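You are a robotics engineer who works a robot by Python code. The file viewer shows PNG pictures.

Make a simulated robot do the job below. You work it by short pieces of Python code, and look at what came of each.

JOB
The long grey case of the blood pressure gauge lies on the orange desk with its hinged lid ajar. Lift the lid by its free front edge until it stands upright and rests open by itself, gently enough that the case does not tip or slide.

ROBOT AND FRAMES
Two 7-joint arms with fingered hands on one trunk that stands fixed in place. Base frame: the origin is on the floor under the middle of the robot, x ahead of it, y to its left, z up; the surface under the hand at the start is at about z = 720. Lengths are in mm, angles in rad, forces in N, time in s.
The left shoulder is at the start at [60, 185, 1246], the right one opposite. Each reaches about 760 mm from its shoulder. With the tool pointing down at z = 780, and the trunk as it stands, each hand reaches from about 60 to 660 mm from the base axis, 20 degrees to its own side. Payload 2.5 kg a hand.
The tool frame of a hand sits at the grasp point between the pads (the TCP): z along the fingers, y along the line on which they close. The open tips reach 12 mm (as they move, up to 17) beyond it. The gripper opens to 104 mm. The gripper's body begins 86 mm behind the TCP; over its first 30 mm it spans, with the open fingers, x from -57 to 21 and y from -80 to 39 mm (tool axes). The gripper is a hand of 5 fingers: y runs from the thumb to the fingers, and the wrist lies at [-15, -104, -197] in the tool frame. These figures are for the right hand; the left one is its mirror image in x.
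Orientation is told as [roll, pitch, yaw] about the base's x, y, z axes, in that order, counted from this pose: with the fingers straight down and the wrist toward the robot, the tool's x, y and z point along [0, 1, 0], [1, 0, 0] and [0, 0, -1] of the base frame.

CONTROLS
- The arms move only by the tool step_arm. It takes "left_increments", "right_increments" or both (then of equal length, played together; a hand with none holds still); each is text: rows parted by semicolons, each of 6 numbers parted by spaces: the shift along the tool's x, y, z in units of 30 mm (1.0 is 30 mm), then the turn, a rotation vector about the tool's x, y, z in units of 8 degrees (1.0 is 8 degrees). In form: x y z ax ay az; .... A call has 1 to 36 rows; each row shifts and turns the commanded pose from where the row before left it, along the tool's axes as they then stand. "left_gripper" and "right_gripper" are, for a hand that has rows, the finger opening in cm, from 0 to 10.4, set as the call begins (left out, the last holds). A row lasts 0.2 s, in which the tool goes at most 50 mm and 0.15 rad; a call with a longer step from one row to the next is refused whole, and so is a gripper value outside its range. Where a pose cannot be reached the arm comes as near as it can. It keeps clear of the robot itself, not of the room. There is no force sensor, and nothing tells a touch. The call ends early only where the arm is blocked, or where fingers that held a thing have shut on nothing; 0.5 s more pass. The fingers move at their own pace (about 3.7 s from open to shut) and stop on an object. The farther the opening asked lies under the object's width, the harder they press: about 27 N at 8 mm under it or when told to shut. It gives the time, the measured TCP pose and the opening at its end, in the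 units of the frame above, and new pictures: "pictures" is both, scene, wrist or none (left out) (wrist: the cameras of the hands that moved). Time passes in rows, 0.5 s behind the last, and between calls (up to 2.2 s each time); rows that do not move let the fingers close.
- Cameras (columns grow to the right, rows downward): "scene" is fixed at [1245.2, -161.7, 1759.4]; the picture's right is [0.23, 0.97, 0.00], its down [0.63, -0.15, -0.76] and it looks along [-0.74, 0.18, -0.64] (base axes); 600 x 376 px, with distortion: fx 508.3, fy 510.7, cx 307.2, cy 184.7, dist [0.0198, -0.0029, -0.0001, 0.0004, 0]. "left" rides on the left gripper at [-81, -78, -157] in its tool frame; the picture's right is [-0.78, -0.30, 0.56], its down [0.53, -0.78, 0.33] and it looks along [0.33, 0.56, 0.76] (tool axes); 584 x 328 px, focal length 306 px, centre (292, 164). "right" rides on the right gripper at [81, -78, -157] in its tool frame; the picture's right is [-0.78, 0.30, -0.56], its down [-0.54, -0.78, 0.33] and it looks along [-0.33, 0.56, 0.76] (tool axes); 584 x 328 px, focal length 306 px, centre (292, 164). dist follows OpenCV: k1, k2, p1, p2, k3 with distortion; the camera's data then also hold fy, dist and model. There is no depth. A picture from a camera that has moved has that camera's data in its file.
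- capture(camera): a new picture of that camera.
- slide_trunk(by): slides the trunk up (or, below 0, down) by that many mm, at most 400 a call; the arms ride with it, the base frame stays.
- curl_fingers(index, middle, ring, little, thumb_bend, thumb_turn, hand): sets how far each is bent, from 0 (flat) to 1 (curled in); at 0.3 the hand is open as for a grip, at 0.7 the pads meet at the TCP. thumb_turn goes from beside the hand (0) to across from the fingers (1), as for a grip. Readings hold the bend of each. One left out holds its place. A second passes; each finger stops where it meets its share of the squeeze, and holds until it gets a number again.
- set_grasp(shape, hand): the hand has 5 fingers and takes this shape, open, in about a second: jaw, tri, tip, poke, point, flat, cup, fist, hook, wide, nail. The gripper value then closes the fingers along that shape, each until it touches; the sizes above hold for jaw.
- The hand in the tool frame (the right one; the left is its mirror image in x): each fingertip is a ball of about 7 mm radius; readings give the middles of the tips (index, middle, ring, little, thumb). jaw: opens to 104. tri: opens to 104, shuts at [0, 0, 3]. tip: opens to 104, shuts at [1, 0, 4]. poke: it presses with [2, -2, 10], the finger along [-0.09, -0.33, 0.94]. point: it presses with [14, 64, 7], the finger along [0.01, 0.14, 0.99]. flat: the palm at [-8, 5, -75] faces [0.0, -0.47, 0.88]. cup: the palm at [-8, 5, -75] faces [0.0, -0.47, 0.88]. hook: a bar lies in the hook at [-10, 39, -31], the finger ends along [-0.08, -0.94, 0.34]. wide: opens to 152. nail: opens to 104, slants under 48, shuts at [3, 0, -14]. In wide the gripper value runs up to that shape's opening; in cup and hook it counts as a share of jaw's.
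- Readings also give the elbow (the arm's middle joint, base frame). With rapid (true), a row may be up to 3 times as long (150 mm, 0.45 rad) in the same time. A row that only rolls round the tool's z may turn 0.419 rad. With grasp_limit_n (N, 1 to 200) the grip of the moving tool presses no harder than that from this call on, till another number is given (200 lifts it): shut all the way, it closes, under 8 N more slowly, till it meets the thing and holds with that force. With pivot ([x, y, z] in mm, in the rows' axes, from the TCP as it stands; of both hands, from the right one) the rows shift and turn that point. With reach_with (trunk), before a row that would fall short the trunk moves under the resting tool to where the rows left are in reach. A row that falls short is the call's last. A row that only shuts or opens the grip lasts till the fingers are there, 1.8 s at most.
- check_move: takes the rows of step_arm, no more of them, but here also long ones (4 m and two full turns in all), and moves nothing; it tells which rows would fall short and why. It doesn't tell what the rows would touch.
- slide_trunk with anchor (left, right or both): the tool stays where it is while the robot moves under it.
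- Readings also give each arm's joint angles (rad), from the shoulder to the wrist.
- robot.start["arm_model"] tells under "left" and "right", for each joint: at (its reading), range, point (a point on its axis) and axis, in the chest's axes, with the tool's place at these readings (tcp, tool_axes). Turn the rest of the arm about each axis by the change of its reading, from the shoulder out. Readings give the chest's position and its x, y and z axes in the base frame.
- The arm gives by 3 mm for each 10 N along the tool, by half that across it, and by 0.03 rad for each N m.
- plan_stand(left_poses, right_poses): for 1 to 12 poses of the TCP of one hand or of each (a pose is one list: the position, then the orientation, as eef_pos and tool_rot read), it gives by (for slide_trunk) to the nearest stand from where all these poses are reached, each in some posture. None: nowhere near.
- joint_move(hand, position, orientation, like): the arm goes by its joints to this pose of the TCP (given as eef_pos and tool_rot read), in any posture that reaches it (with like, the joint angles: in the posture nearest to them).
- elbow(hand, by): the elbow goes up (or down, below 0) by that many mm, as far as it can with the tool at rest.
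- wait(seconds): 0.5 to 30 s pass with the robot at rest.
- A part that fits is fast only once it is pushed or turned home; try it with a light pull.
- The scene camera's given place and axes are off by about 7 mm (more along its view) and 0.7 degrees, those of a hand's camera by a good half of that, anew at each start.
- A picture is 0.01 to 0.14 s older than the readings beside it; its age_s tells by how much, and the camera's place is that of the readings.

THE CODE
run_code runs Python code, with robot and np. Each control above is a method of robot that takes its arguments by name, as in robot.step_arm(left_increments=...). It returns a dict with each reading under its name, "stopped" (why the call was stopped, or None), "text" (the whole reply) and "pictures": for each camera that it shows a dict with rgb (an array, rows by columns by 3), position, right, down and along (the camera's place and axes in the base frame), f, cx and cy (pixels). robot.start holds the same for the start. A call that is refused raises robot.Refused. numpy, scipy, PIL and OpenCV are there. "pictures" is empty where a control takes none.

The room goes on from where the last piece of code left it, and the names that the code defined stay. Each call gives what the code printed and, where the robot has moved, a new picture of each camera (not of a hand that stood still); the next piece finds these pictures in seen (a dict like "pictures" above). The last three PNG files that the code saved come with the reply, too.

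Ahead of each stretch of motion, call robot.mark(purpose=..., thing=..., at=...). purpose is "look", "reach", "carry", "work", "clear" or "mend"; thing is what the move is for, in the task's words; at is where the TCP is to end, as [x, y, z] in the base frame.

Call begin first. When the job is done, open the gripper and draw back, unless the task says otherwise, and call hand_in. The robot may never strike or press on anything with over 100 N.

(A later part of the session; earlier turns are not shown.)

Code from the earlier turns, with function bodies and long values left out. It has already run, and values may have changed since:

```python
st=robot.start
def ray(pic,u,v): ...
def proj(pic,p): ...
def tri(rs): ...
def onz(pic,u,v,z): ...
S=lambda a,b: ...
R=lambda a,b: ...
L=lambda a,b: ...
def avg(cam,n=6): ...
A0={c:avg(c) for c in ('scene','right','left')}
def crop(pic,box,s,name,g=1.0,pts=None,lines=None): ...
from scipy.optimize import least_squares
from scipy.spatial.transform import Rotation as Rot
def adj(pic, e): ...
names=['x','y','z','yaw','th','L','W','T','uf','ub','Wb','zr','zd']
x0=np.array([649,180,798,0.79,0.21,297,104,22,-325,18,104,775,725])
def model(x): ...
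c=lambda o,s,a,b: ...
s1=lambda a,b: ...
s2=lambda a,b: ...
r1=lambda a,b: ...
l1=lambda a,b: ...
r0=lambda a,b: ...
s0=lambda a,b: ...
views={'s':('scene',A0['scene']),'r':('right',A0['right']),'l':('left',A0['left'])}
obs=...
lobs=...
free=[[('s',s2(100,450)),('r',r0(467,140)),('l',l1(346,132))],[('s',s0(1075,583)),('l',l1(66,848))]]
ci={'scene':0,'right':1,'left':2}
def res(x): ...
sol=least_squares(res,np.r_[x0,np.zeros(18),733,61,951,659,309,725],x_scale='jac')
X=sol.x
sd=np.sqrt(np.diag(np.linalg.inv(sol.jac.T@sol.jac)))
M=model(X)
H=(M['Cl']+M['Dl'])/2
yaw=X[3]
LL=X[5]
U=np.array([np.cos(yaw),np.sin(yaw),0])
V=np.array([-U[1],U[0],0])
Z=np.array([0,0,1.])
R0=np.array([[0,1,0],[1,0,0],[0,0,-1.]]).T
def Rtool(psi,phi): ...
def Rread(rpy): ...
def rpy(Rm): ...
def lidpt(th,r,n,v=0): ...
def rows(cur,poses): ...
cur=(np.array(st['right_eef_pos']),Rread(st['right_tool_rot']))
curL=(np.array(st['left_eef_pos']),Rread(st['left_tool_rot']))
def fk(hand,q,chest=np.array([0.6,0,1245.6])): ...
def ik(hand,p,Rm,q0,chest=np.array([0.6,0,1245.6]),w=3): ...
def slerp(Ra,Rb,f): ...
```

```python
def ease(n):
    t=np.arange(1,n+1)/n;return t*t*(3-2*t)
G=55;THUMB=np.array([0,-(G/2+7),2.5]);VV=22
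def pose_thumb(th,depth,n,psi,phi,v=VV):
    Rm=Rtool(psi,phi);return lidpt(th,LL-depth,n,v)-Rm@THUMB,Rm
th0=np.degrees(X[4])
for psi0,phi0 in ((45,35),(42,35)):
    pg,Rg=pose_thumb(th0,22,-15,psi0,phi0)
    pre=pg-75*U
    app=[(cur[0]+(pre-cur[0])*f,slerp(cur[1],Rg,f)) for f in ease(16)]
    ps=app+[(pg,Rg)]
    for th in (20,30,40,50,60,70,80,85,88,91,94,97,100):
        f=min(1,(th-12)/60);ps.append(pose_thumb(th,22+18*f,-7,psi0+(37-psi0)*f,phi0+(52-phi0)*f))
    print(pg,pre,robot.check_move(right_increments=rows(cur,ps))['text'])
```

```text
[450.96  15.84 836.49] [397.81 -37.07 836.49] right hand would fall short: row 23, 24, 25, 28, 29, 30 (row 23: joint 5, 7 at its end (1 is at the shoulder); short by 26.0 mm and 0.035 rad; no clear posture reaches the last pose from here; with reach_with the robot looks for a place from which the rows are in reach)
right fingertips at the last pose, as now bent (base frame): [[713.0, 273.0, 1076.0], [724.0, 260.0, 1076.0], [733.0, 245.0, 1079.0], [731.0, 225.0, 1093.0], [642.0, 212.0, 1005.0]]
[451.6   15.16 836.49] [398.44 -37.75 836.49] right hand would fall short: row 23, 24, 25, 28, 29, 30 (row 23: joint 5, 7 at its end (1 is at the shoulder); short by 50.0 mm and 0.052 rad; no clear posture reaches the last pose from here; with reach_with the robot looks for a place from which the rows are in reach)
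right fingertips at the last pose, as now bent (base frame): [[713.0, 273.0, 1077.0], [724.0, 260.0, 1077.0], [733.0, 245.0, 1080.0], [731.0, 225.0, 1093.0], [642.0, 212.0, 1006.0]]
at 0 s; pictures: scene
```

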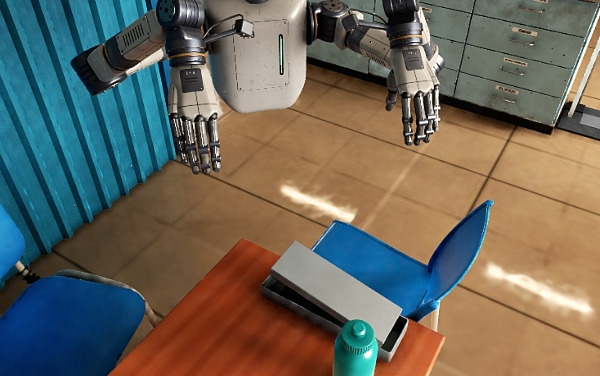

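```python
pg,Rg=pose_thumb(th0,22,-15,45,35)
qs=np.array(st['right_joint angles'])
uvz=lambda p:np.array([(p-H)@U,(p-H)@V,p[2]])
for pre in (pg-85*U+20*Z,):
  for like in ([0.1,0.6,-0.8,1.6,0.3,0.5,0.2],[0.1,0.6,-0.8,1.6,-2.5,-0.5,2.5],[0.7,0.8,-1.4,1.6,-2.5,-0.5,-2.5]):
    qn,e=ik('right',pre,Rg,np.array(like));print('goal',pre,qn,e)
    for f in np.linspace(0,1,11):
        p,Rm,pts=fk('right',qs+(qn-qs)*f)
        print(round(f,1),p.round(),uvz(p).round(),'z',Rm[:,2],'y',Rm[:,1],'cam',(p+Rm@[81,-78,-157]).round(),'wr',pts[5].round())
    q=qn
    for th in (12,20,30,40,50,60,70,80,85,88,91,94):
        f=min(1,(th-12)/60);q,e=ik('right',*pose_thumb(th,22+18*f,-7,45+(37-45)*f,35+(52-35)*f),q);print(th,q,round(e,1),fk('right',q)[2][[3,5]].round().ravel())
```

```text
goal [390.72 -44.13 856.49] [-0.03  0.67 -0.81  1.55  0.29  0.55  0.17] 0.005943819389547935
0.0 [ 508. -159. 1233.] [-340. -142. 1233.] z [-0.  0. -1.] y [ 1.  0. -0.] cam [ 429.  -78. 1390.] wr [ 403. -174. 1431.]
0.1 [ 483. -100. 1172.] [-315.  -83. 1172.] z [-0.25  0.33 -0.91] y [ 0.96 -0.02 -0.27] cam [ 456.  -74. 1362.] wr [ 430. -177. 1375.]
0.2 [ 450.  -47. 1136.] [-301.  -22. 1136.] z [-0.45  0.62 -0.64] y [ 0.82 -0.01 -0.57] cam [ 486.  -81. 1323.] wr [ 447. -181. 1315.]
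0.3 [ 423.   -7. 1122.] [-292.   26. 1122.] z [-0.5   0.83 -0.26] y [ 0.53  0.06 -0.84] cam [ 515.  -96. 1266.] wr [ 455. -184. 1253.]
0.4 [ 409.   19. 1118.] [-284.   54. 1118.] z [-0.36  0.92  0.13] y [ 0.13  0.19 -0.97] cam [ 531. -113. 1189.] wr [ 453. -188. 1191.]
0.5 [ 412.   30. 1113.] [-274.   59. 1113.] z [-0.06  0.91  0.41] y [-0.3   0.37 -0.88] cam [ 522. -128. 1098.] wr [ 441. -192. 1128.]
0.6 [ 426.   27. 1094.] [-266.   48. 1094.] z [0.31 0.83 0.47] y [-0.63  0.55 -0.55] cam [ 483. -135. 1007.] wr [ 419. -195. 1069.]
0.7 [ 440.   14. 1055.] [-265.   29. 1055.] z [0.63 0.71 0.32] y [-0.73  0.68 -0.06] cam [ 418. -134.  933.] wr [ 388. -199. 1013.]
0.8 [443.  -4. 998.] [-276.   13.  998.] z [0.8  0.6  0.01] y [-0.55  0.71  0.44] cam [ 340. -125.  889.] wr [ 347. -203.  963.]
0.9 [428. -25. 929.] [-301.    9.  929.] z [ 0.77  0.56 -0.32] y [-0.12  0.62  0.78] cam [ 266. -115.  875.] wr [ 299. -207.  919.]
1.0 [391. -44. 856.] [-341.   22.  856.] z [ 0.58  0.58 -0.57] y [0.41 0.41 0.82] cam [ 211. -109.  883.] wr [ 245. -211.  884.]
12 [ 0.21  0.44 -0.9   1.29  0.25  0.5   0.2 ] 0.0 [ 124. -285. 1002.  306. -150.  873.]
20 [ 0.2   0.46 -0.84  1.49  0.27  0.27  0.19] 0.0 [ 122. -292. 1004.  314. -137.  918.]
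30 [ 0.23  0.43 -0.79  1.64  0.27  0.01  0.19] 0.0 [ 132. -285. 1004.  328. -117.  970.]
40 [ 0.31  0.35 -0.76  1.71  0.26 -0.23  0.2 ] 0.0 [ 154. -265. 1004.  348.  -91. 1017.]
50 [ 0.43  0.24 -0.75  1.68  0.25 -0.42  0.22] 0.0 [ 185. -236. 1011.  372.  -61. 1058.]
60 [ 0.57  0.11 -0.75  1.56  0.24 -0.54  0.23] 0.0 [ 218. -201. 1026.  400.  -27. 1092.]
70 [ 0.71 -0.03 -0.75  1.36  0.23 -0.6   0.24] 0.0 [ 248. -164. 1051.  431.    9. 1119.]
80 [ 0.86 -0.16 -0.75  1.09  0.25 -0.53  0.23] 0.0 [ 271. -130. 1085.  463.   41. 1133.]
85 [ 0.95 -0.23 -0.75  0.9   0.28 -0.46  0.21] 0.0 [ 281. -111. 1106.  478.   57. 1137.]
88 [ 1.02 -0.28 -0.76  0.76  0.32 -0.39  0.19] 0.0 [ 286.  -98. 1123.  488.   66. 1138.]
91 [ 1.1  -0.34 -0.78  0.57  0.4  -0.31  0.15] 0.1 [ 290.  -82. 1145.  498.   76. 1138.]
94 [ 1.28 -0.38 -1.27  0.32  0.75 -0.14  0.35] 3.3 [ 296.  -67. 1181.  504.   83. 1138.]
goal [390.72 -44.13 856.49] [ 0.21  0.79 -1.19  1.55 -2.36 -0.66  2.98] 0.10396138217431293
0.0 [ 508. -159. 1233.] [-340. -142. 1233.] z [-0.  0. -1.] y [ 1.  0. -0.] cam [ 429.  -78. 1390.] wr [ 403. -174. 1431.]
0.1 [ 548. -118. 1194.] [-282. -142. 1194.] z [ 0.08  0.42 -0.91] y [ 0.94 -0.34 -0.08] cam [ 491.  -89. 1376.] wr [ 430. -177. 1374.]
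0.2 [ 582.  -89. 1161.] [-237. -145. 1161.] z [ 0.23  0.72 -0.65] y [ 0.76 -0.55 -0.34] cam [ 535. -126. 1345.] wr [ 447. -181. 1314.]
0.3 [ 607.  -76. 1128.] [-210. -153. 1128.] z [ 0.44  0.84 -0.32] y [ 0.52 -0.53 -0.67] cam [ 557. -177. 1285.] wr [ 455. -184. 1252.]
0.4 [ 619.  -75. 1090.] [-201. -161. 1090.] z [ 0.65  0.76 -0.03] y [ 0.25 -0.26 -0.93] cam [ 554. -222. 1197.] wr [ 453. -188. 1189.]
0.5 [ 616.  -80. 1044.] [-207. -163. 1044.] z [0.84 0.53 0.11] y [ 0.02  0.17 -0.98] cam [ 527. -245. 1093.] wr [ 440. -191. 1127.]
0.6 [598. -86. 992.] [-224. -154.  992.] z [0.96 0.28 0.08] y [-0.12  0.62 -0.78] cam [ 479. -238.  989.] wr [ 418. -195. 1067.]
0.7 [564. -84. 938.] [-247. -129.  938.] z [ 0.99  0.12 -0.12] y [-0.15  0.93 -0.35] cam [ 416. -204.  908.] wr [ 387. -199. 1012.]
0.8 [516. -74. 893.] [-274.  -88.  893.] z [ 0.92  0.12 -0.37] y [-0.06  0.98  0.17] cam [ 345. -159.  864.] wr [ 347. -203.  962.]
0.9 [457. -58. 864.] [-305.  -35.  864.] z [ 0.77  0.3  -0.56] y [0.14 0.78 0.61] cam [ 274. -122.  859.] wr [ 299. -207.  919.]
1.0 [391. -44. 857.] [-341.   22.  857.] z [ 0.58  0.58 -0.57] y [0.41 0.41 0.82] cam [ 211. -109.  883.] wr [ 245. -211.  884.]
12 [ 0.42  0.54 -1.3   1.29 -2.28 -0.62  2.98] 0.1 [ 165. -306. 1027.  306. -150.  873.]
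20 [ 0.38  0.56 -1.15  1.49 -2.19 -0.39  2.83] 0.1 [ 156. -314. 1028.  314. -138.  918.]
30 [ 0.24  0.44 -0.8   1.64 -2.26 -0.01  2.73] 0.1 [ 133. -286. 1005.  328. -117.  970.]
40 [ 0.22  0.23 -0.6   1.7  -2.48  0.3   2.8 ] 0.1 [ 133. -237.  990.  348.  -91. 1017.]
50 [ 0.3   0.06 -0.53  1.68 -2.65  0.5   2.88] 0.0 [ 157. -192.  993.  372.  -61. 1058.]
60 [ 0.43 -0.09 -0.5   1.56 -2.78  0.62  2.93] 0.0 [ 188. -153. 1009.  400.  -27. 1092.]
70 [ 0.57 -0.25 -0.41  1.35 -2.84  0.67  2.88] 3.9 [ 215. -110. 1036.  434.    6. 1118.]
80 [ 0.77 -0.29 -0.47  1.07 -2.84  0.57  2.98] 5.5 [ 251.  -98. 1074.  467.   37. 1132.]
85 [ 0.87 -0.35 -0.45  0.89 -2.84  0.49  2.98] 3.6 [ 264.  -85. 1097.  481.   54. 1136.]
88 [ 0.94 -0.38 -0.44  0.76 -2.84  0.43  2.98] 2.0 [ 271.  -77. 1113.  489.   64. 1137.]
91 [ 1.05 -0.38 -0.54  0.58 -2.69  0.33  2.98] 6.0 [ 283.  -75. 1138.  500.   70. 1137.]
94 [ 1.25 -0.38 -1.05  0.31 -2.1   0.15  2.98] 10.0 [ 295.  -68. 1177.  510.   74. 1137.]
goal [390.72 -44.13 856.49] [-0.02  0.68 -0.82  1.55 -2.83 -0.55 -2.98] 0.11343369213360162
0.0 [ 508. -159. 1233.] [-340. -142. 1233.] z [-0.  0. -1.] y [ 1.  0. -0.] cam [ 429.  -78. 1390.] wr [ 403. -174. 1431.]
0.1 [ 545. -138. 1187.] [-299. -153. 1187.] z [ 0.06  0.08 -1.  ] y [0.99 0.09 0.07] cam [ 449.  -77. 1343.] wr [ 430. -178. 1375.]
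0.2 [ 572. -121. 1140.] [-267. -160. 1140.] z [ 0.13  0.14 -0.98] y [0.97 0.17 0.15] cam [ 461.  -77. 1291.] wr [ 447. -181. 1315.]
0.3 [ 589. -106. 1092.] [-244. -162. 1092.] z [ 0.2   0.21 -0.96] y [0.94 0.23 0.25] cam [ 462.  -79. 1235.] wr [ 455. -184. 1253.]
0.4 [ 595.  -93. 1046.] [-231. -157. 1046.] z [ 0.27  0.26 -0.93] y [0.9  0.28 0.34] cam [ 454.  -81. 1177.] wr [ 453. -188. 1190.]
0.5 [ 590.  -83. 1001.] [-228. -146. 1001.] z [ 0.34  0.31 -0.89] y [0.84 0.32 0.44] cam [ 436.  -85. 1119.] wr [ 441. -192. 1128.]
0.6 [572. -74. 960.] [-234. -127.  960.] z [ 0.4   0.36 -0.84] y [0.77 0.36 0.53] cam [ 409.  -89. 1061.] wr [ 419. -195. 1069.]
0.7 [543. -65. 923.] [-249. -100.  923.] z [ 0.46  0.41 -0.79] y [0.69 0.39 0.61] cam [ 371.  -93. 1007.] wr [ 388. -199. 1013.]
0.8 [502. -58. 893.] [-272.  -66.  893.] z [ 0.51  0.46 -0.72] y [0.6  0.41 0.69] cam [325. -98. 958.] wr [ 347. -203.  963.]
0.9 [451. -50. 870.] [-303.  -25.  870.] z [ 0.55  0.52 -0.65] y [0.51 0.42 0.76] cam [ 271. -104.  916.] wr [ 299. -207.  919.]
1.0 [391. -44. 856.] [-341.   22.  856.] z [ 0.58  0.58 -0.57] y [0.41 0.41 0.82] cam [ 211. -110.  883.] wr [ 245. -211.  884.]
12 [ 0.22  0.45 -0.92  1.29 -2.84 -0.5  -2.97] 0.0 [ 126. -287. 1004.  306. -150.  873.]
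20 [ 0.2   0.47 -0.86  1.49 -2.83 -0.27 -2.98] 0.0 [ 123. -293. 1005.  314. -137.  918.]
30 [ 0.23  0.43 -0.79  1.64 -2.84 -0.01 -2.98] 0.0 [ 132. -285. 1004.  328. -117.  970.]
40 [ 0.31  0.34 -0.75  1.71 -2.84  0.23 -2.98] 0.0 [ 153. -263. 1003.  348.  -91. 1017.]
50 [ 0.42  0.23 -0.73  1.67 -2.84  0.42 -2.98] 1.8 [ 183. -233. 1009.  374.  -62. 1059.]
60 [ 0.56  0.1  -0.73  1.55 -2.84  0.54 -2.98] 4.4 [ 217. -200. 1025.  404.  -31. 1093.]
70 [ 0.71 -0.03 -0.72  1.35 -2.84  0.59 -2.98] 6.6 [ 249. -163. 1052.  437.    4. 1120.]
80 [ 0.86 -0.16 -0.72  1.07 -2.84  0.53 -2.98] 4.3 [ 271. -128. 1085.  466.   38. 1134.]
85 [ 0.97 -0.21 -0.8   0.89 -2.84  0.45 -2.89] 1.1 [ 284. -115. 1110.  479.   56. 1137.]
88 [ 1.03 -0.26 -0.8   0.76 -2.82  0.39 -2.91] 0.0 [ 288. -101. 1125.  488.   66. 1138.]
91 [ 1.11 -0.33 -0.82  0.57 -2.73  0.3  -2.95] 0.1 [ 291.  -84. 1146.  498.   76. 1138.]
94 [ 1.28 -0.38 -1.28  0.32 -2.38  0.13 -2.78] 3.2 [ 296.  -67. 1182.  504.   83. 1138.]
at 0 s; pictures: none, as the robot has not moved
```

```python
pre=pg-85*U+20*Z
qn,e=ik('right',pre,Rg,np.array([0.1,0.6,-0.8,1.6,0.3,0.5,0.2]))
robot.mark(purpose="reach",thing="free front edge of the case's lid",at=[float(a) for a in pg.round()])
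r=robot.joint_move(hand='right',position=[float(a) for a in pre],orientation=[float(a) for a in rpy(Rg)],like=[float(a) for a in qn])
print(r['text']);print(Rread(r['right_tool_rot']),Rg)
```

```text
clock: 3.9
left_eef_pos: [489.6, 205.1, 1221.1]
left_tool_rot: [0.0, 0.0, 0.0]
left_gripper_width: 103.8
left_shape: jaw
left_bend: [0.3, 0.3, 0.3, 0.3, 0.3, 0.97]
left_fingertips: [[-5.5, 58.3, 2.7], [11.0, 59.1, 3.9], [29.0, 60.3, -0.2], [43.3, 57.2, -19.4], [0.8, -58.9, 2.1]]
left_joint angles: [1.337, 0.648, -0.527, 1.754, 0.925, -2.011, 0.592]
left_elbow: [276.4, 343.6, 1210.1]
right_eef_pos: [390.9, -44.3, 856.9]
right_tool_rot: [-0.002, -0.958, 0.786]
right_gripper_width: 104.0
right_shape: jaw
right_bend: [0.3, 0.3, 0.3, 0.3, 0.3, 0.97]
right_fingertips: [[6.6, 58.1, 3.4], [-11.2, 58.2, 4.0], [-28.0, 58.4, -0.2], [-43.9, 57.5, -19.2], [0.0, -58.6, 2.6]]
right_joint angles: [-0.026, 0.672, -0.805, 1.55, 0.291, 0.545, 0.173]
right_elbow: [67.8, -341.6, 1025.2]
trunk travel left (down, up): [-641.0, 299.0]
chest position: [0.6, 0.0, 1245.7]
chest axes: [[1.0, 0.0, 0.0], [0.0, 1.0, 0.0], [0.0, 0.0, 1.0]]
[[-0.71  0.41  0.58]
 [ 0.71  0.41  0.58]
 [-0.    0.82 -0.58]] [[-0.71  0.41  0.58]
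 [ 0.71  0.41  0.58]
 [-0.    0.82 -0.57]]
at 4 s; pictures: scene, right
```

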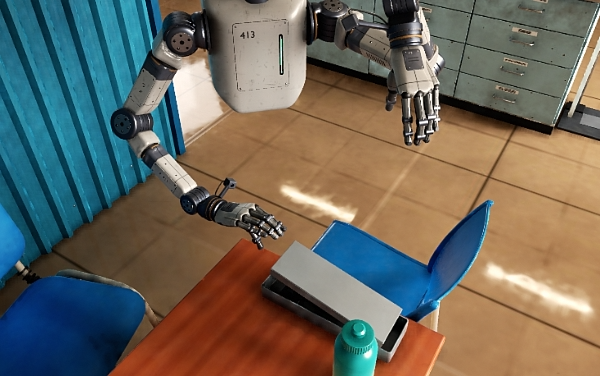

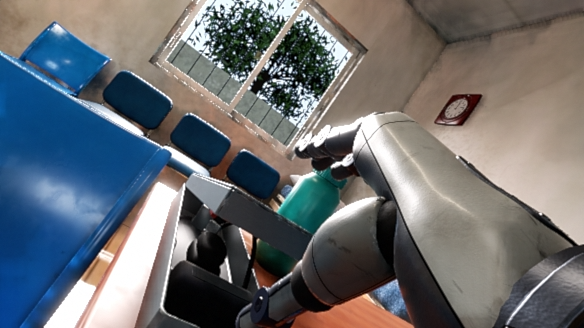

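```python
A1={c_:avg(c_,4) for c_ in ('scene','right')}
def edges(m):
    E=[]
    for f in ('%s','%sl','b%s'):
        for a,b in ('AB','BC','CD','DA'):E.append((m[f%a],m[f%b]))
    for k in 'ABCD':E.append((m[k],m[k+'l']))
    return E
crop(A1['right'],(120,150,340,328),6,'r.png',0.6)
crop(A1['right'],(120,150,340,328),6,'r2.png',0.6,lines=edges(M))
def tips(r):return [np.array(r['right_eef_pos'])+Rread(r['right_tool_rot'])@np.array(t) for t in r['right_fingertips']]
crop(adj(A1['scene'],X[13:19]),(200,180,340,310),8,'s.png',0.7,pts=tips(r),lines=edges(M))
print(np.array(tips(r)))
```

```text
[[411.82 -14.02 902.47]
 [424.78 -26.23 902.22]
 [434.3  -40.47 904.82]
 [434.15 -63.06 915.03]
 [368.59 -66.65 807.47]]
at 4 s; pictures: r.png, r2.png, s.png
```

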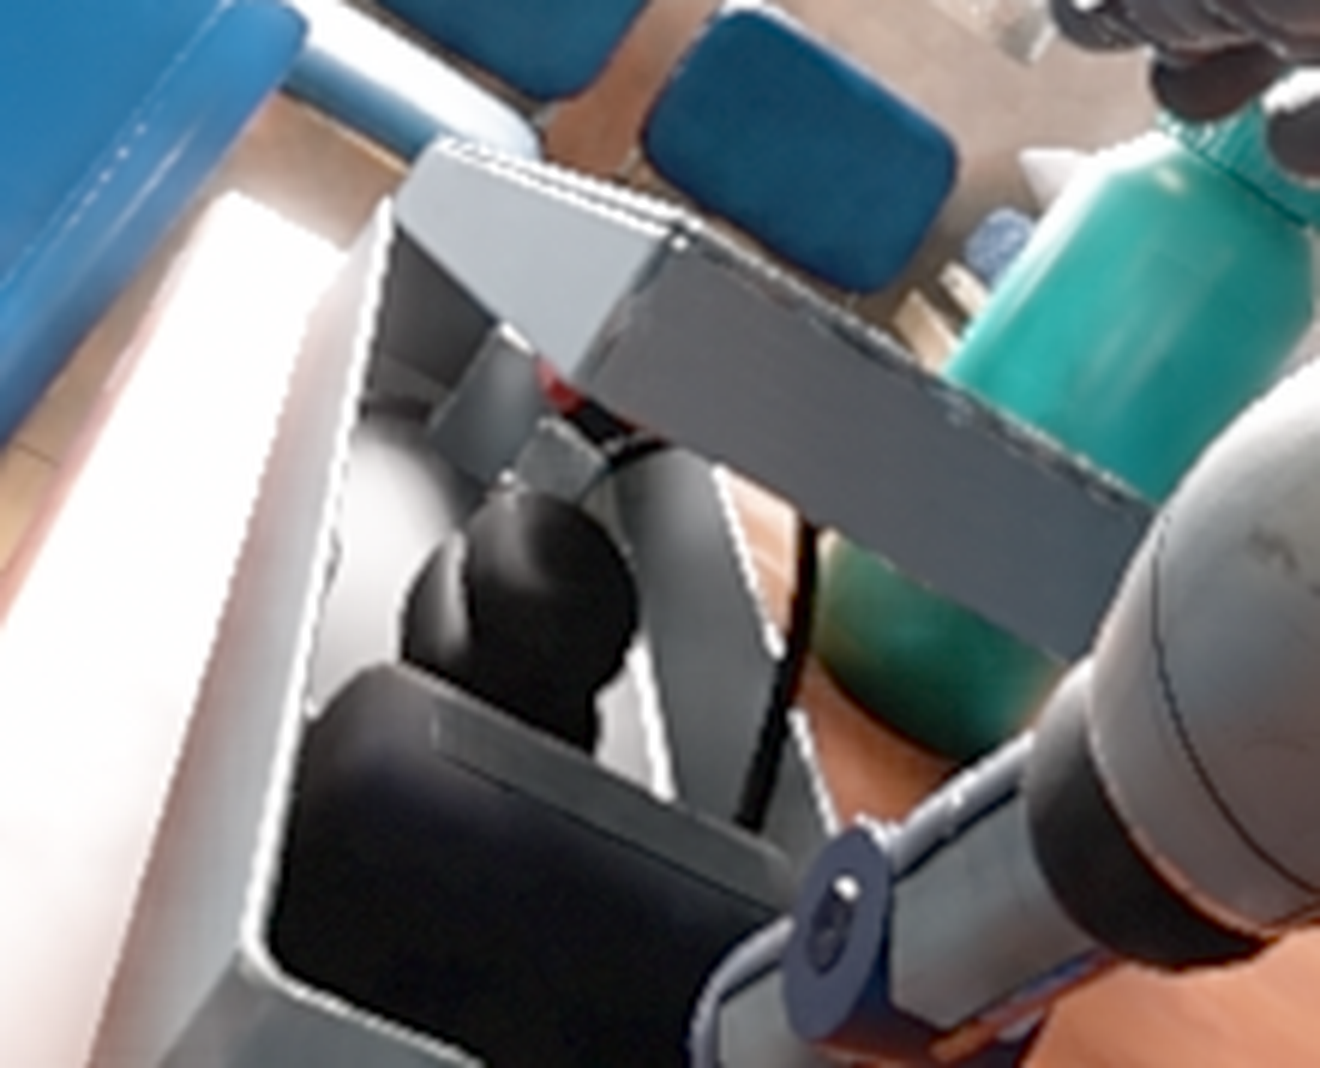

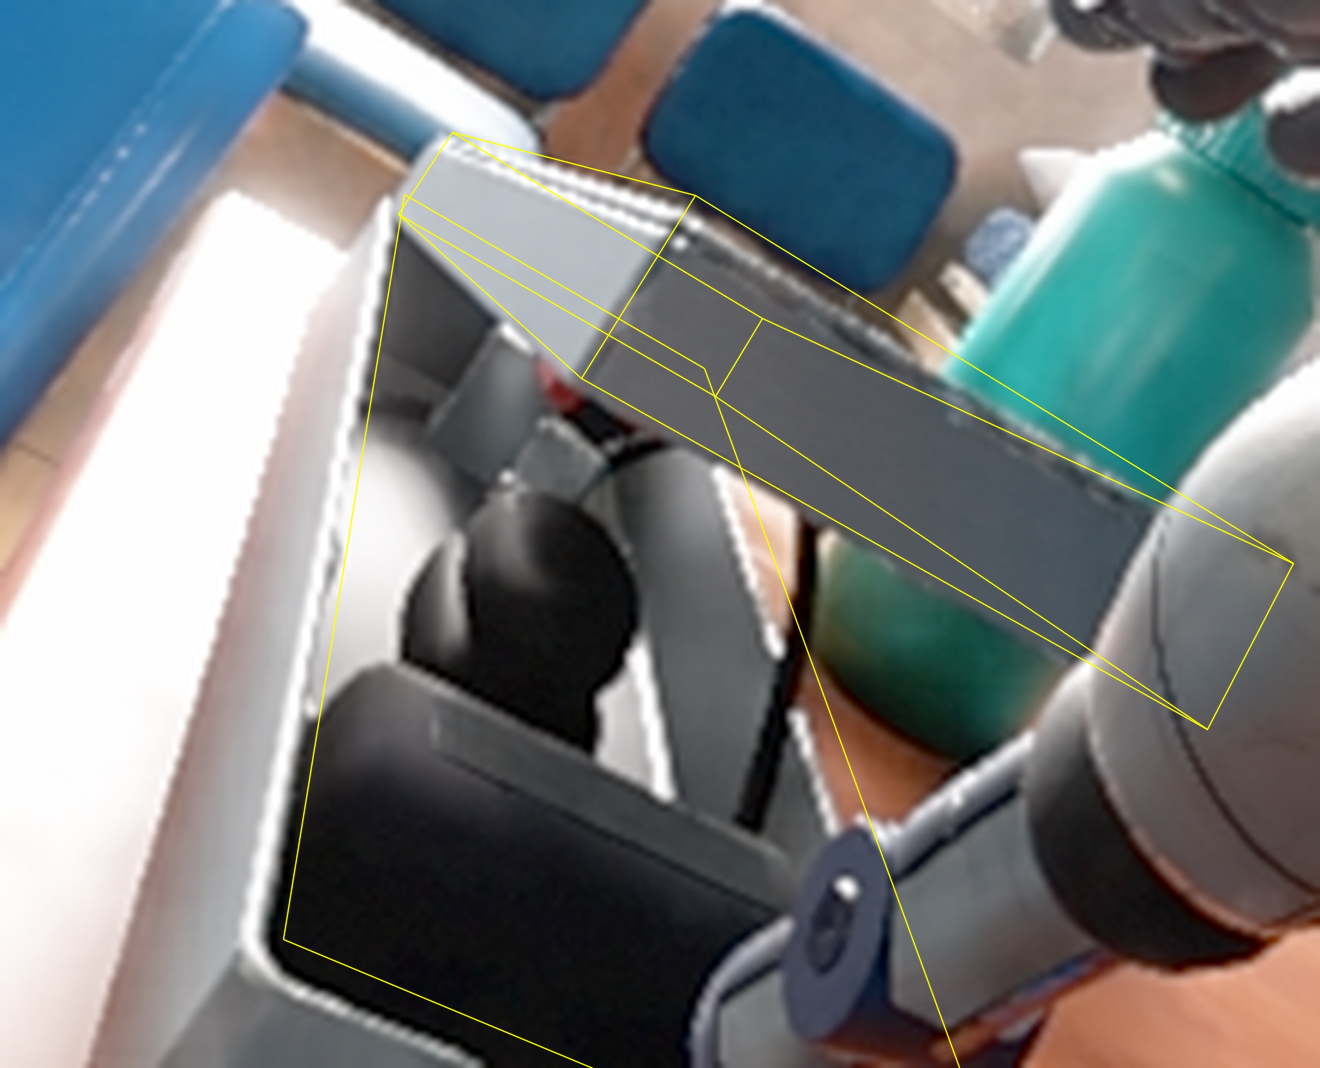

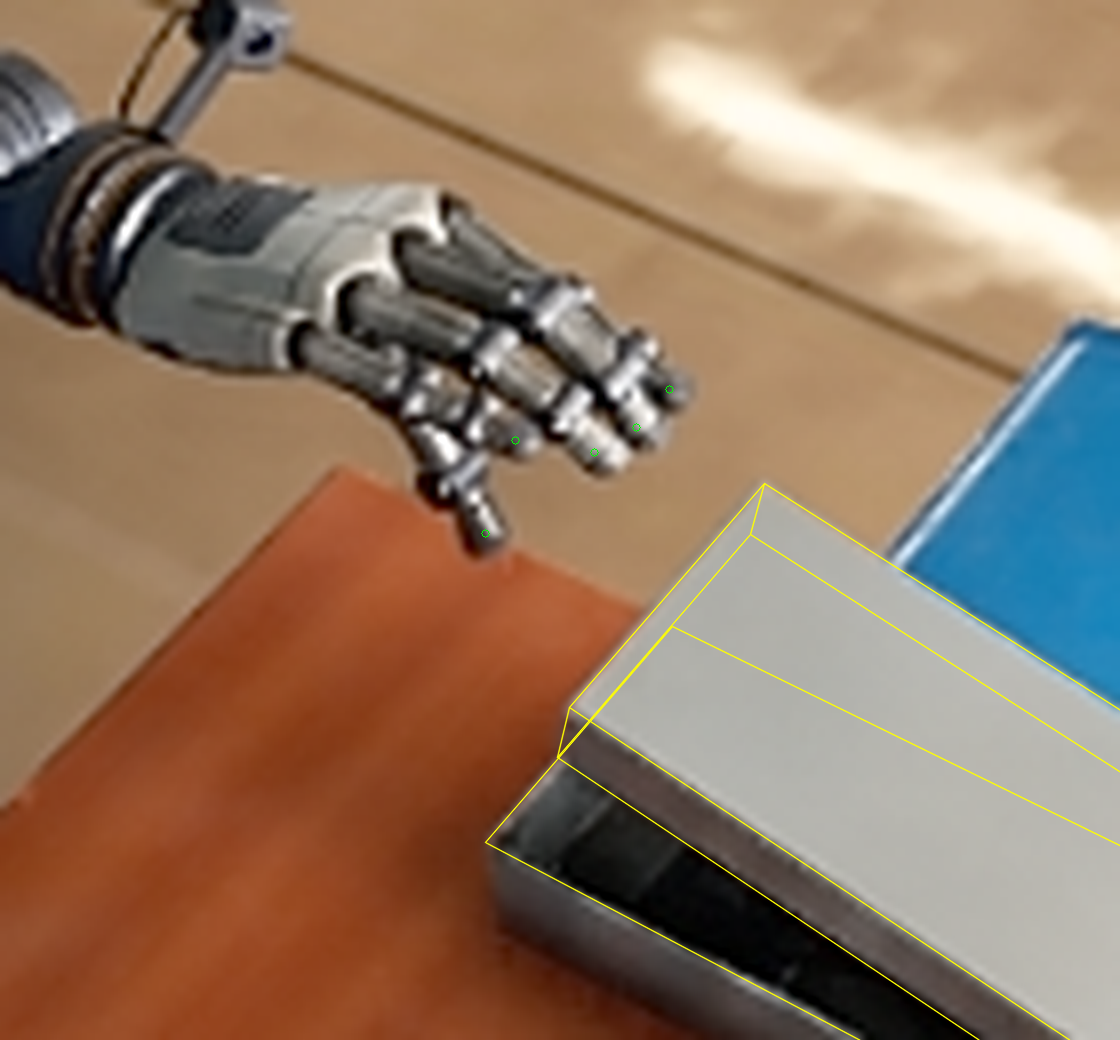

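```python
views['r2']=('right',A1['right'])
r2=lambda a,b:c((120,150),6,a,b)
obs+=[('r2','B',r2(688,219),.7),('r2','Bl',r2(574,392),.7),('r2','C',r2(440,138),.7),('r2','Cl',r2(394,215),1),('r2','bB',r2(238,962),1.5)]
lobs+=[('r2','A','B',r2(1150,500),.7),('r2','Al','Bl',r2(1070,668),.7),('r2','bA','bB',r2(470,1066),1),('r2','bC','bB',r2(312,600),1)]
free[1].append(('r2',r2(226,190)))
sol=least_squares(res,X,x_scale='jac')
X=sol.x;sd=np.sqrt(np.diag(np.linalg.inv(sol.jac.T@sol.jac)))
print(sol.cost)
for n,a,b in zip(names,X,sd):print(n,round(a,3),round(b,3))
print(np.round(X[13:31].reshape(3,6)*[1,1,1,57,57,57],2),X[31:])
M=model(X)
H=(M['Cl']+M['Dl'])/2; yaw=X[3]; LL=X[5]; TT=X[7];th0=np.degrees(X[4])
U=np.array([np.cos(yaw),np.sin(yaw),0]);V=np.array([-U[1],U[0],0])
print(H,th0,M['Bl'],M['B'])
crop(adj(A1['right'],X[19:25]),(120,150,340,328),6,'r2.png',0.6,lines=edges(M))
```

```text
15.273330251727227
x 651.073 1.398
y 184.316 2.321
z 787.629 1.592
yaw 0.785 0.003
th 0.205 0.004
L 299.991 1.262
W 104.065 0.681
T 25.198 0.544
uf -329.56 1.449
ub 18.777 1.138
Wb 105.222 1.174
zr 761.251 1.563
zd 719.931 2.404
[[ 1.96  0.94 -3.98 -0.31  0.16 -0.43]
 [-0.3   0.03 -0.8  -0.09  0.12 -0.22]
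 [ 1.75  0.24 -2.13 -0.09  0.06  0.02]] [736.74  62.85 944.59 660.97 316.22 718.69]
[647.44 180.69 762.96] 11.750814030248389 [402.95   9.83 824.05] [406.58  13.46 848.72]
at 4 s; pictures: r2.png
```

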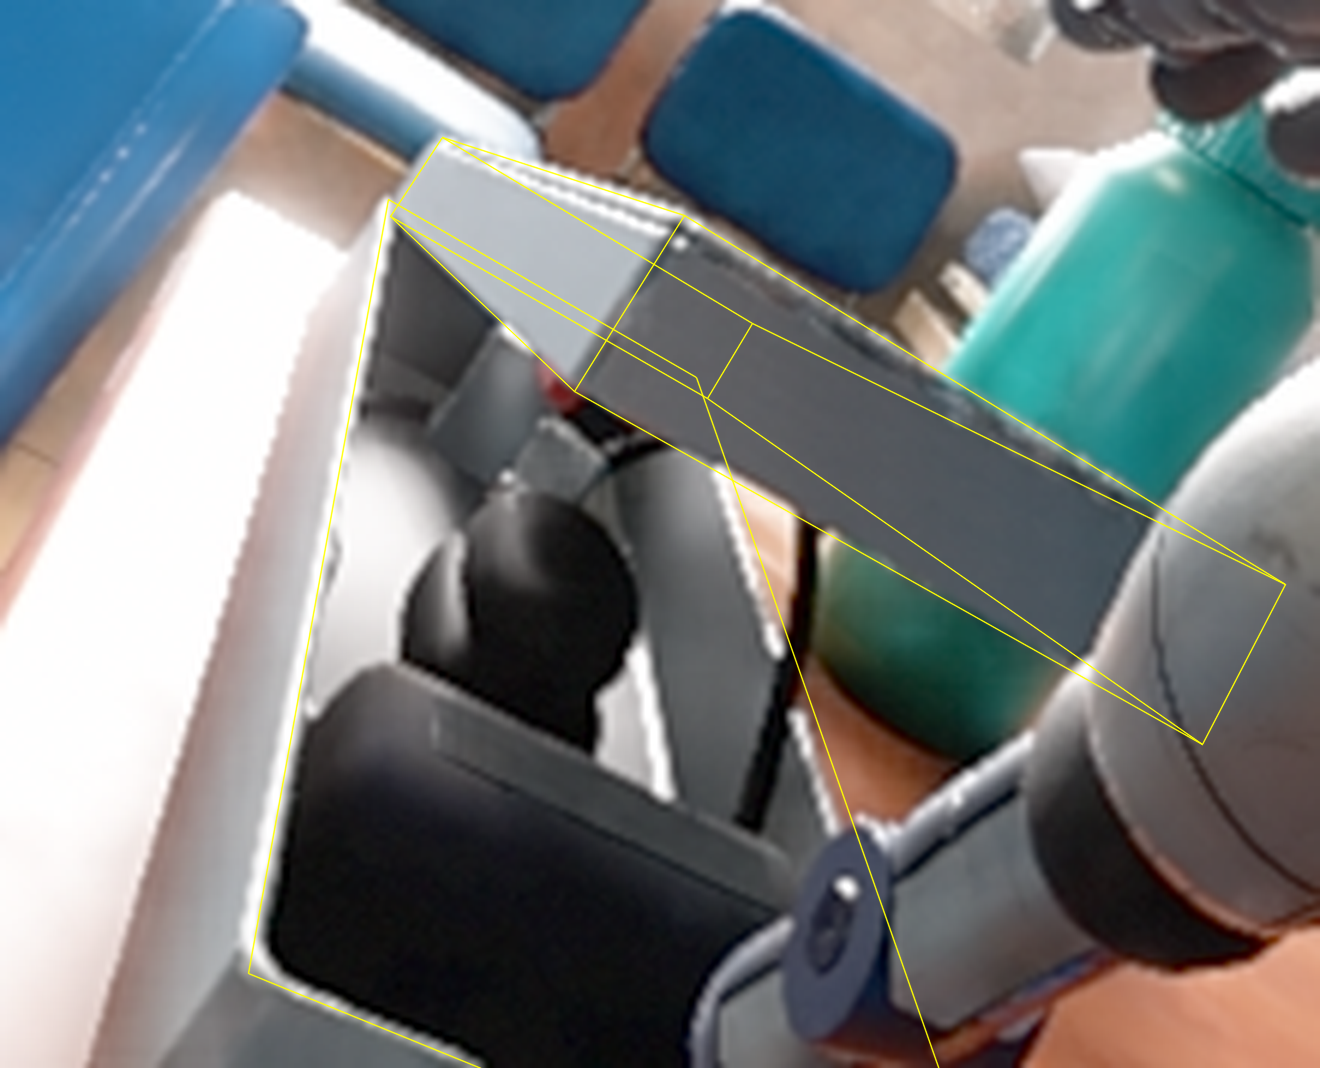

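```python
G=60;THUMB=np.array([0,-(G/2+7),2.5]);VV=22
cmd=(pre,Rg)
pg,Rg2=pose_thumb(th0,22,-21,45,28)
ps=[(cmd[0]+(pg-cmd[0])*f,slerp(cmd[1],Rg2,f)) for f in ease(9)]
robot.mark(purpose="reach",thing="free front edge of the case's lid",at=[float(a) for a in pg.round()])
r=robot.step_arm(right_increments=rows(cmd,ps),right_gripper=6.0);cmd=ps[-1]
def show(r):
    print(r['stopped'],r['clock'],r['right_eef_pos'],r['right_tool_rot'],r['right_gripper_width'],r['right_fingertips'],r['right_joint angles'],r['chest position']);print('cmd',cmd[0],rpy(cmd[1]))
show(r)
```

```text
None 6.0 [447.1, 12.2, 832.7] [0.007, -1.082, 0.782] 59.1 [[6.2, 36.1, 3.9], [-10.9, 36.4, 3.8], [-26.6, 37.9, -0.2], [-41.8, 39.7, -12.9], [0.3, -38.3, 3.1]] [0.215, 0.354, -0.902, 1.047, 0.22, 0.789, 0.218] [0.6, 0.0, 1245.7]
cmd [447.11  11.52 832.86] [-0.   -1.08  0.79]
at 6 s; pictures: scene, right
```

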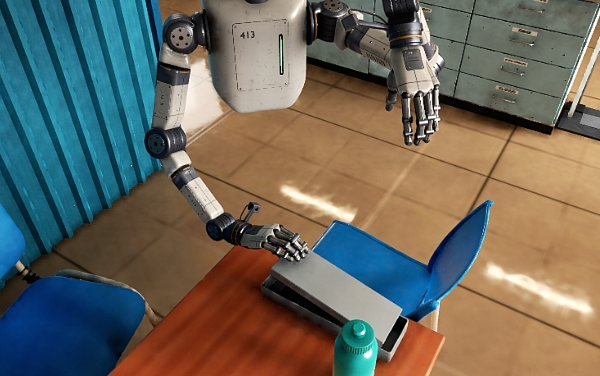

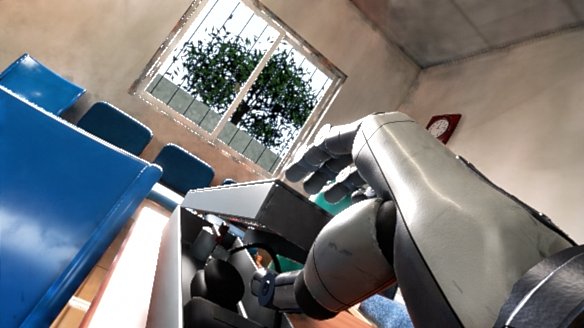

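```python
crop(adj(seen['right'],X[19:25]),(150,130,390,328),5,'r2.png',0.6,lines=edges(M),pts=tips(r))
def sm(x):x=np.clip(x,0,1);return x*x*(3-2*x)
def arc(th):
    f=np.clip((th-th0)/(75-th0),0,1);f=np.sin(f*np.pi/2)
    n=-21+14*sm((th-th0)/30)
    return pose_thumb(th,22+10*f,n,45-8*f,28+25*f)
ths=th0+(60-th0)*ease(22)
ps=[arc(t) for t in ths]
print(robot.check_move(right_increments=rows(cmd,ps+[arc(t) for t in (66,72,78,82,85,88,90,92,94,96)]))['text'])
```

```text
right hand would fall short: row 31, 32 (row 31: joint 2 at its end (1 is at the shoulder); short by 6.0 mm and 0.0 rad; no clear posture reaches the last pose from here; with reach_with the robot looks for a place from which the rows are in reach)
right fingertips at the last pose, as now bent (base frame): [[691.0, 252.0, 1074.0], [702.0, 238.0, 1074.0], [710.0, 225.0, 1077.0], [714.0, 209.0, 1089.0], [647.0, 211.0, 1029.0]]
at 6 s; pictures: scene, r2.png
```

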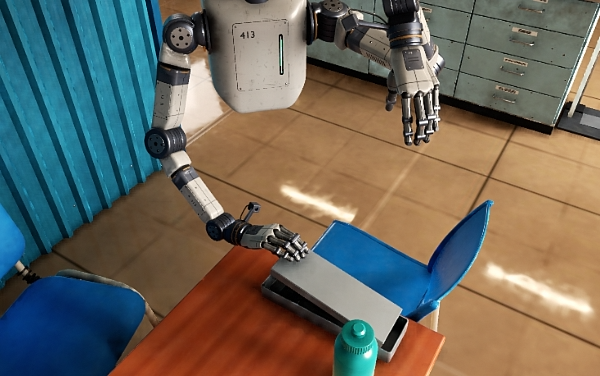

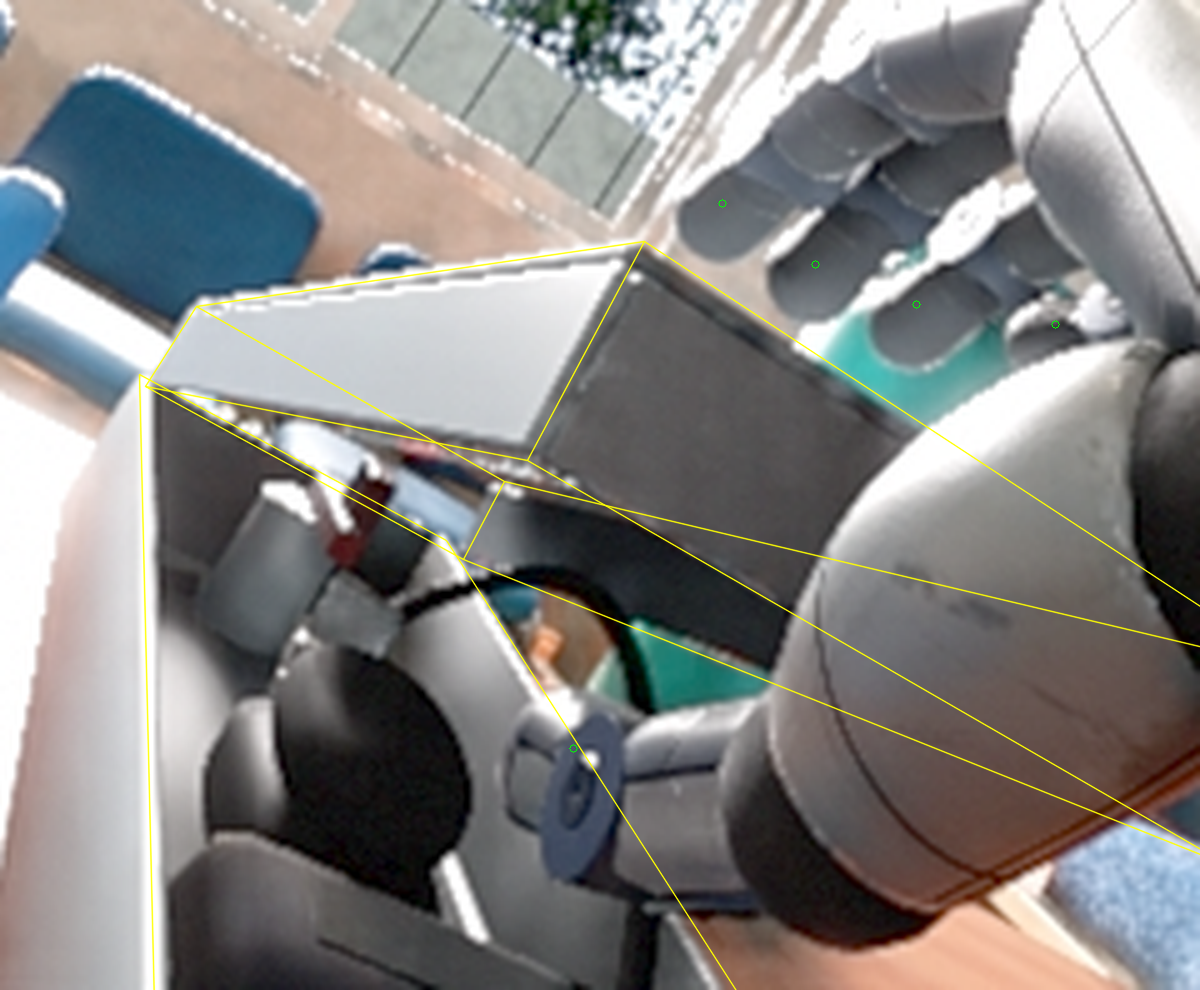

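```python
robot.mark(purpose="work",thing="lid of the blood pressure gauge's case",at=[float(a) for a in ps[-1][0].round()])
r=robot.step_arm(right_increments=rows(cmd,ps));cmd=ps[-1]
show(r)
A2={c_:avg(c_,3) for c_ in ('scene','right')}
def lidM(th):
    m=dict(M)
    for k,rr,s in (('A',LL,-1),('B',LL,1),('C',0,1),('D',0,-1)):
        m[k]=lidpt(th,rr,TT,s*X[6]/2);m[k+'l']=lidpt(th,rr,0,s*X[6]/2)
    return m
crop(adj(A2['scene'],X[13:19]),(240,150,460,376),5,'s.png',0.7,pts=tips(r),lines=edges(lidM(60)))
crop(adj(A2['right'],X[19:25]),(0,60,400,328),3,'r2.png',0.6,lines=edges(lidM(60))[:8]+edges(lidM(60))[12:],pts=tips(r))
```

```text
None 10.9 [555.0, 112.2, 1017.7] [0.001, -0.676, 0.655] 58.4 [[6.2, 36.1, 3.9], [-10.9, 36.4, 3.8], [-26.6, 37.9, -0.2], [-41.8, 39.7, -12.9], [-0.1, -36.9, 1.5]] [0.567, 0.07, -0.709, 1.571, 0.244, -0.639, 0.187] [0.6, -0.1, 1245.7]
cmd [ 554.25  113.62 1017.23] [ 0.   -0.68  0.66]
at 11 s; pictures: scene, right, s.png, r2.png
```

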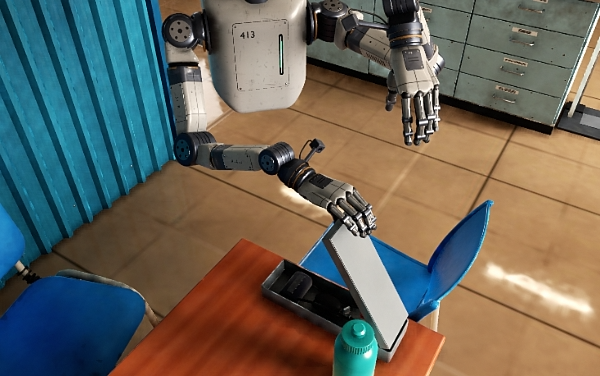

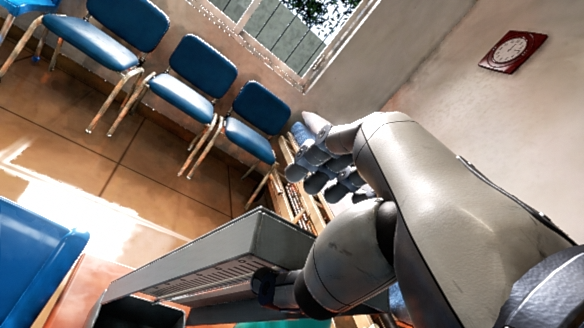

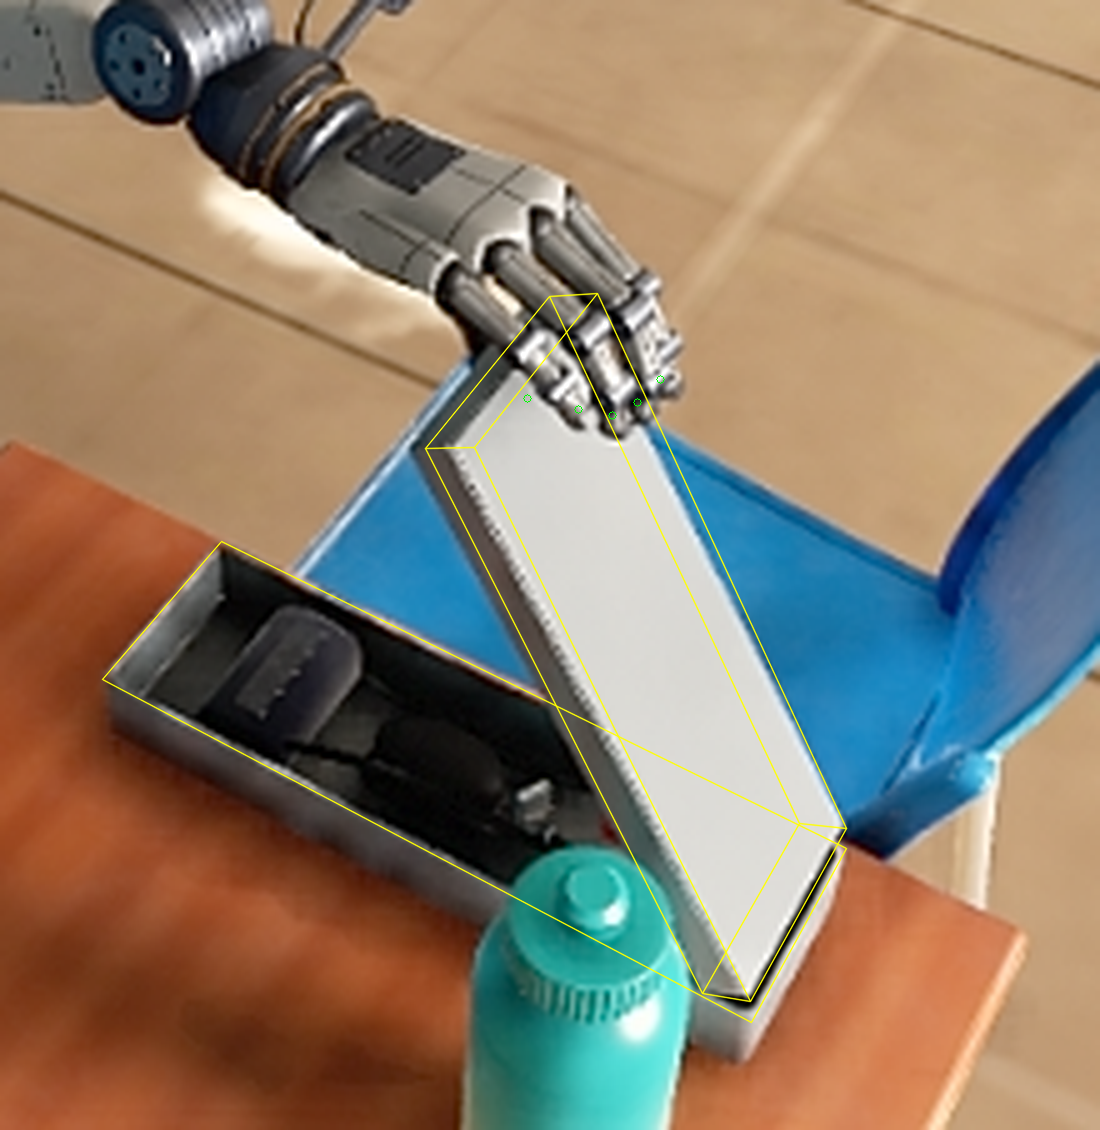

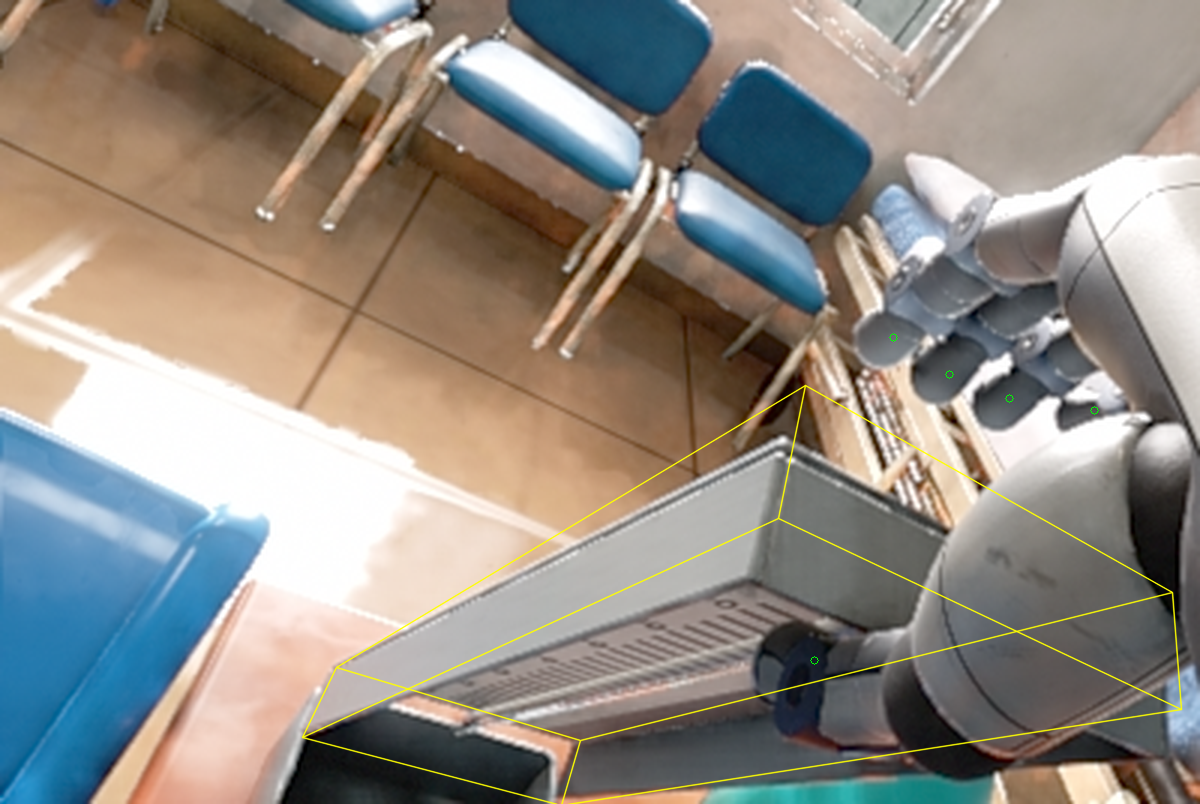

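```python
def onv(pic,px,v):
    o,d=ray(pic,*px);p=o+d*(v-(o-H)@V)/(d@V);return p
def polar(p,n):
    a=-(p-H)@U;b=p[2]-H[2];rr=np.sqrt(a*a+b*b-n*n);return round(np.degrees(np.arctan2(b,a)-np.arctan2(n,rr)),2),round(rr,1)
def inlid(p,th):
    t=np.radians(th);q=p-H;return np.array([LL-q@(-U*np.cos(t)+Z*np.sin(t)),q@(U*np.sin(t)+Z*np.cos(t)),q@V])
cr=adj(A2['right'],X[19:25]);cs=adj(A2['scene'],X[13:19])
print(polar(onv(cr,c((0,60),3,788,436),52),TT),polar(onv(cr,c((0,60),3,752,582),52),0))
print(polar(onv(cs,c((240,150),5,452,447),-52),TT),polar(onv(cs,c((240,150),5,410,447),-52),0))
print(np.array([inlid(p,58) for p in tips(r)]))
crop(cr,(150,180,350,328),6,'r.png',0.55)
```

```text
(np.float64(58.18), np.float64(297.1)) (np.float64(58.17), np.float64(296.5))
(np.float64(57.87), np.float64(299.5)) (np.float64(58.54), np.float64(300.5))
[[ 23.58  75.26  19.1 ]
 [ 22.28  73.66   2.12]
 [ 17.08  72.96 -13.28]
 [  3.25  71.63 -27.51]
 [ 29.59   2.21  20.44]]
at 11 s; pictures: r.png
```

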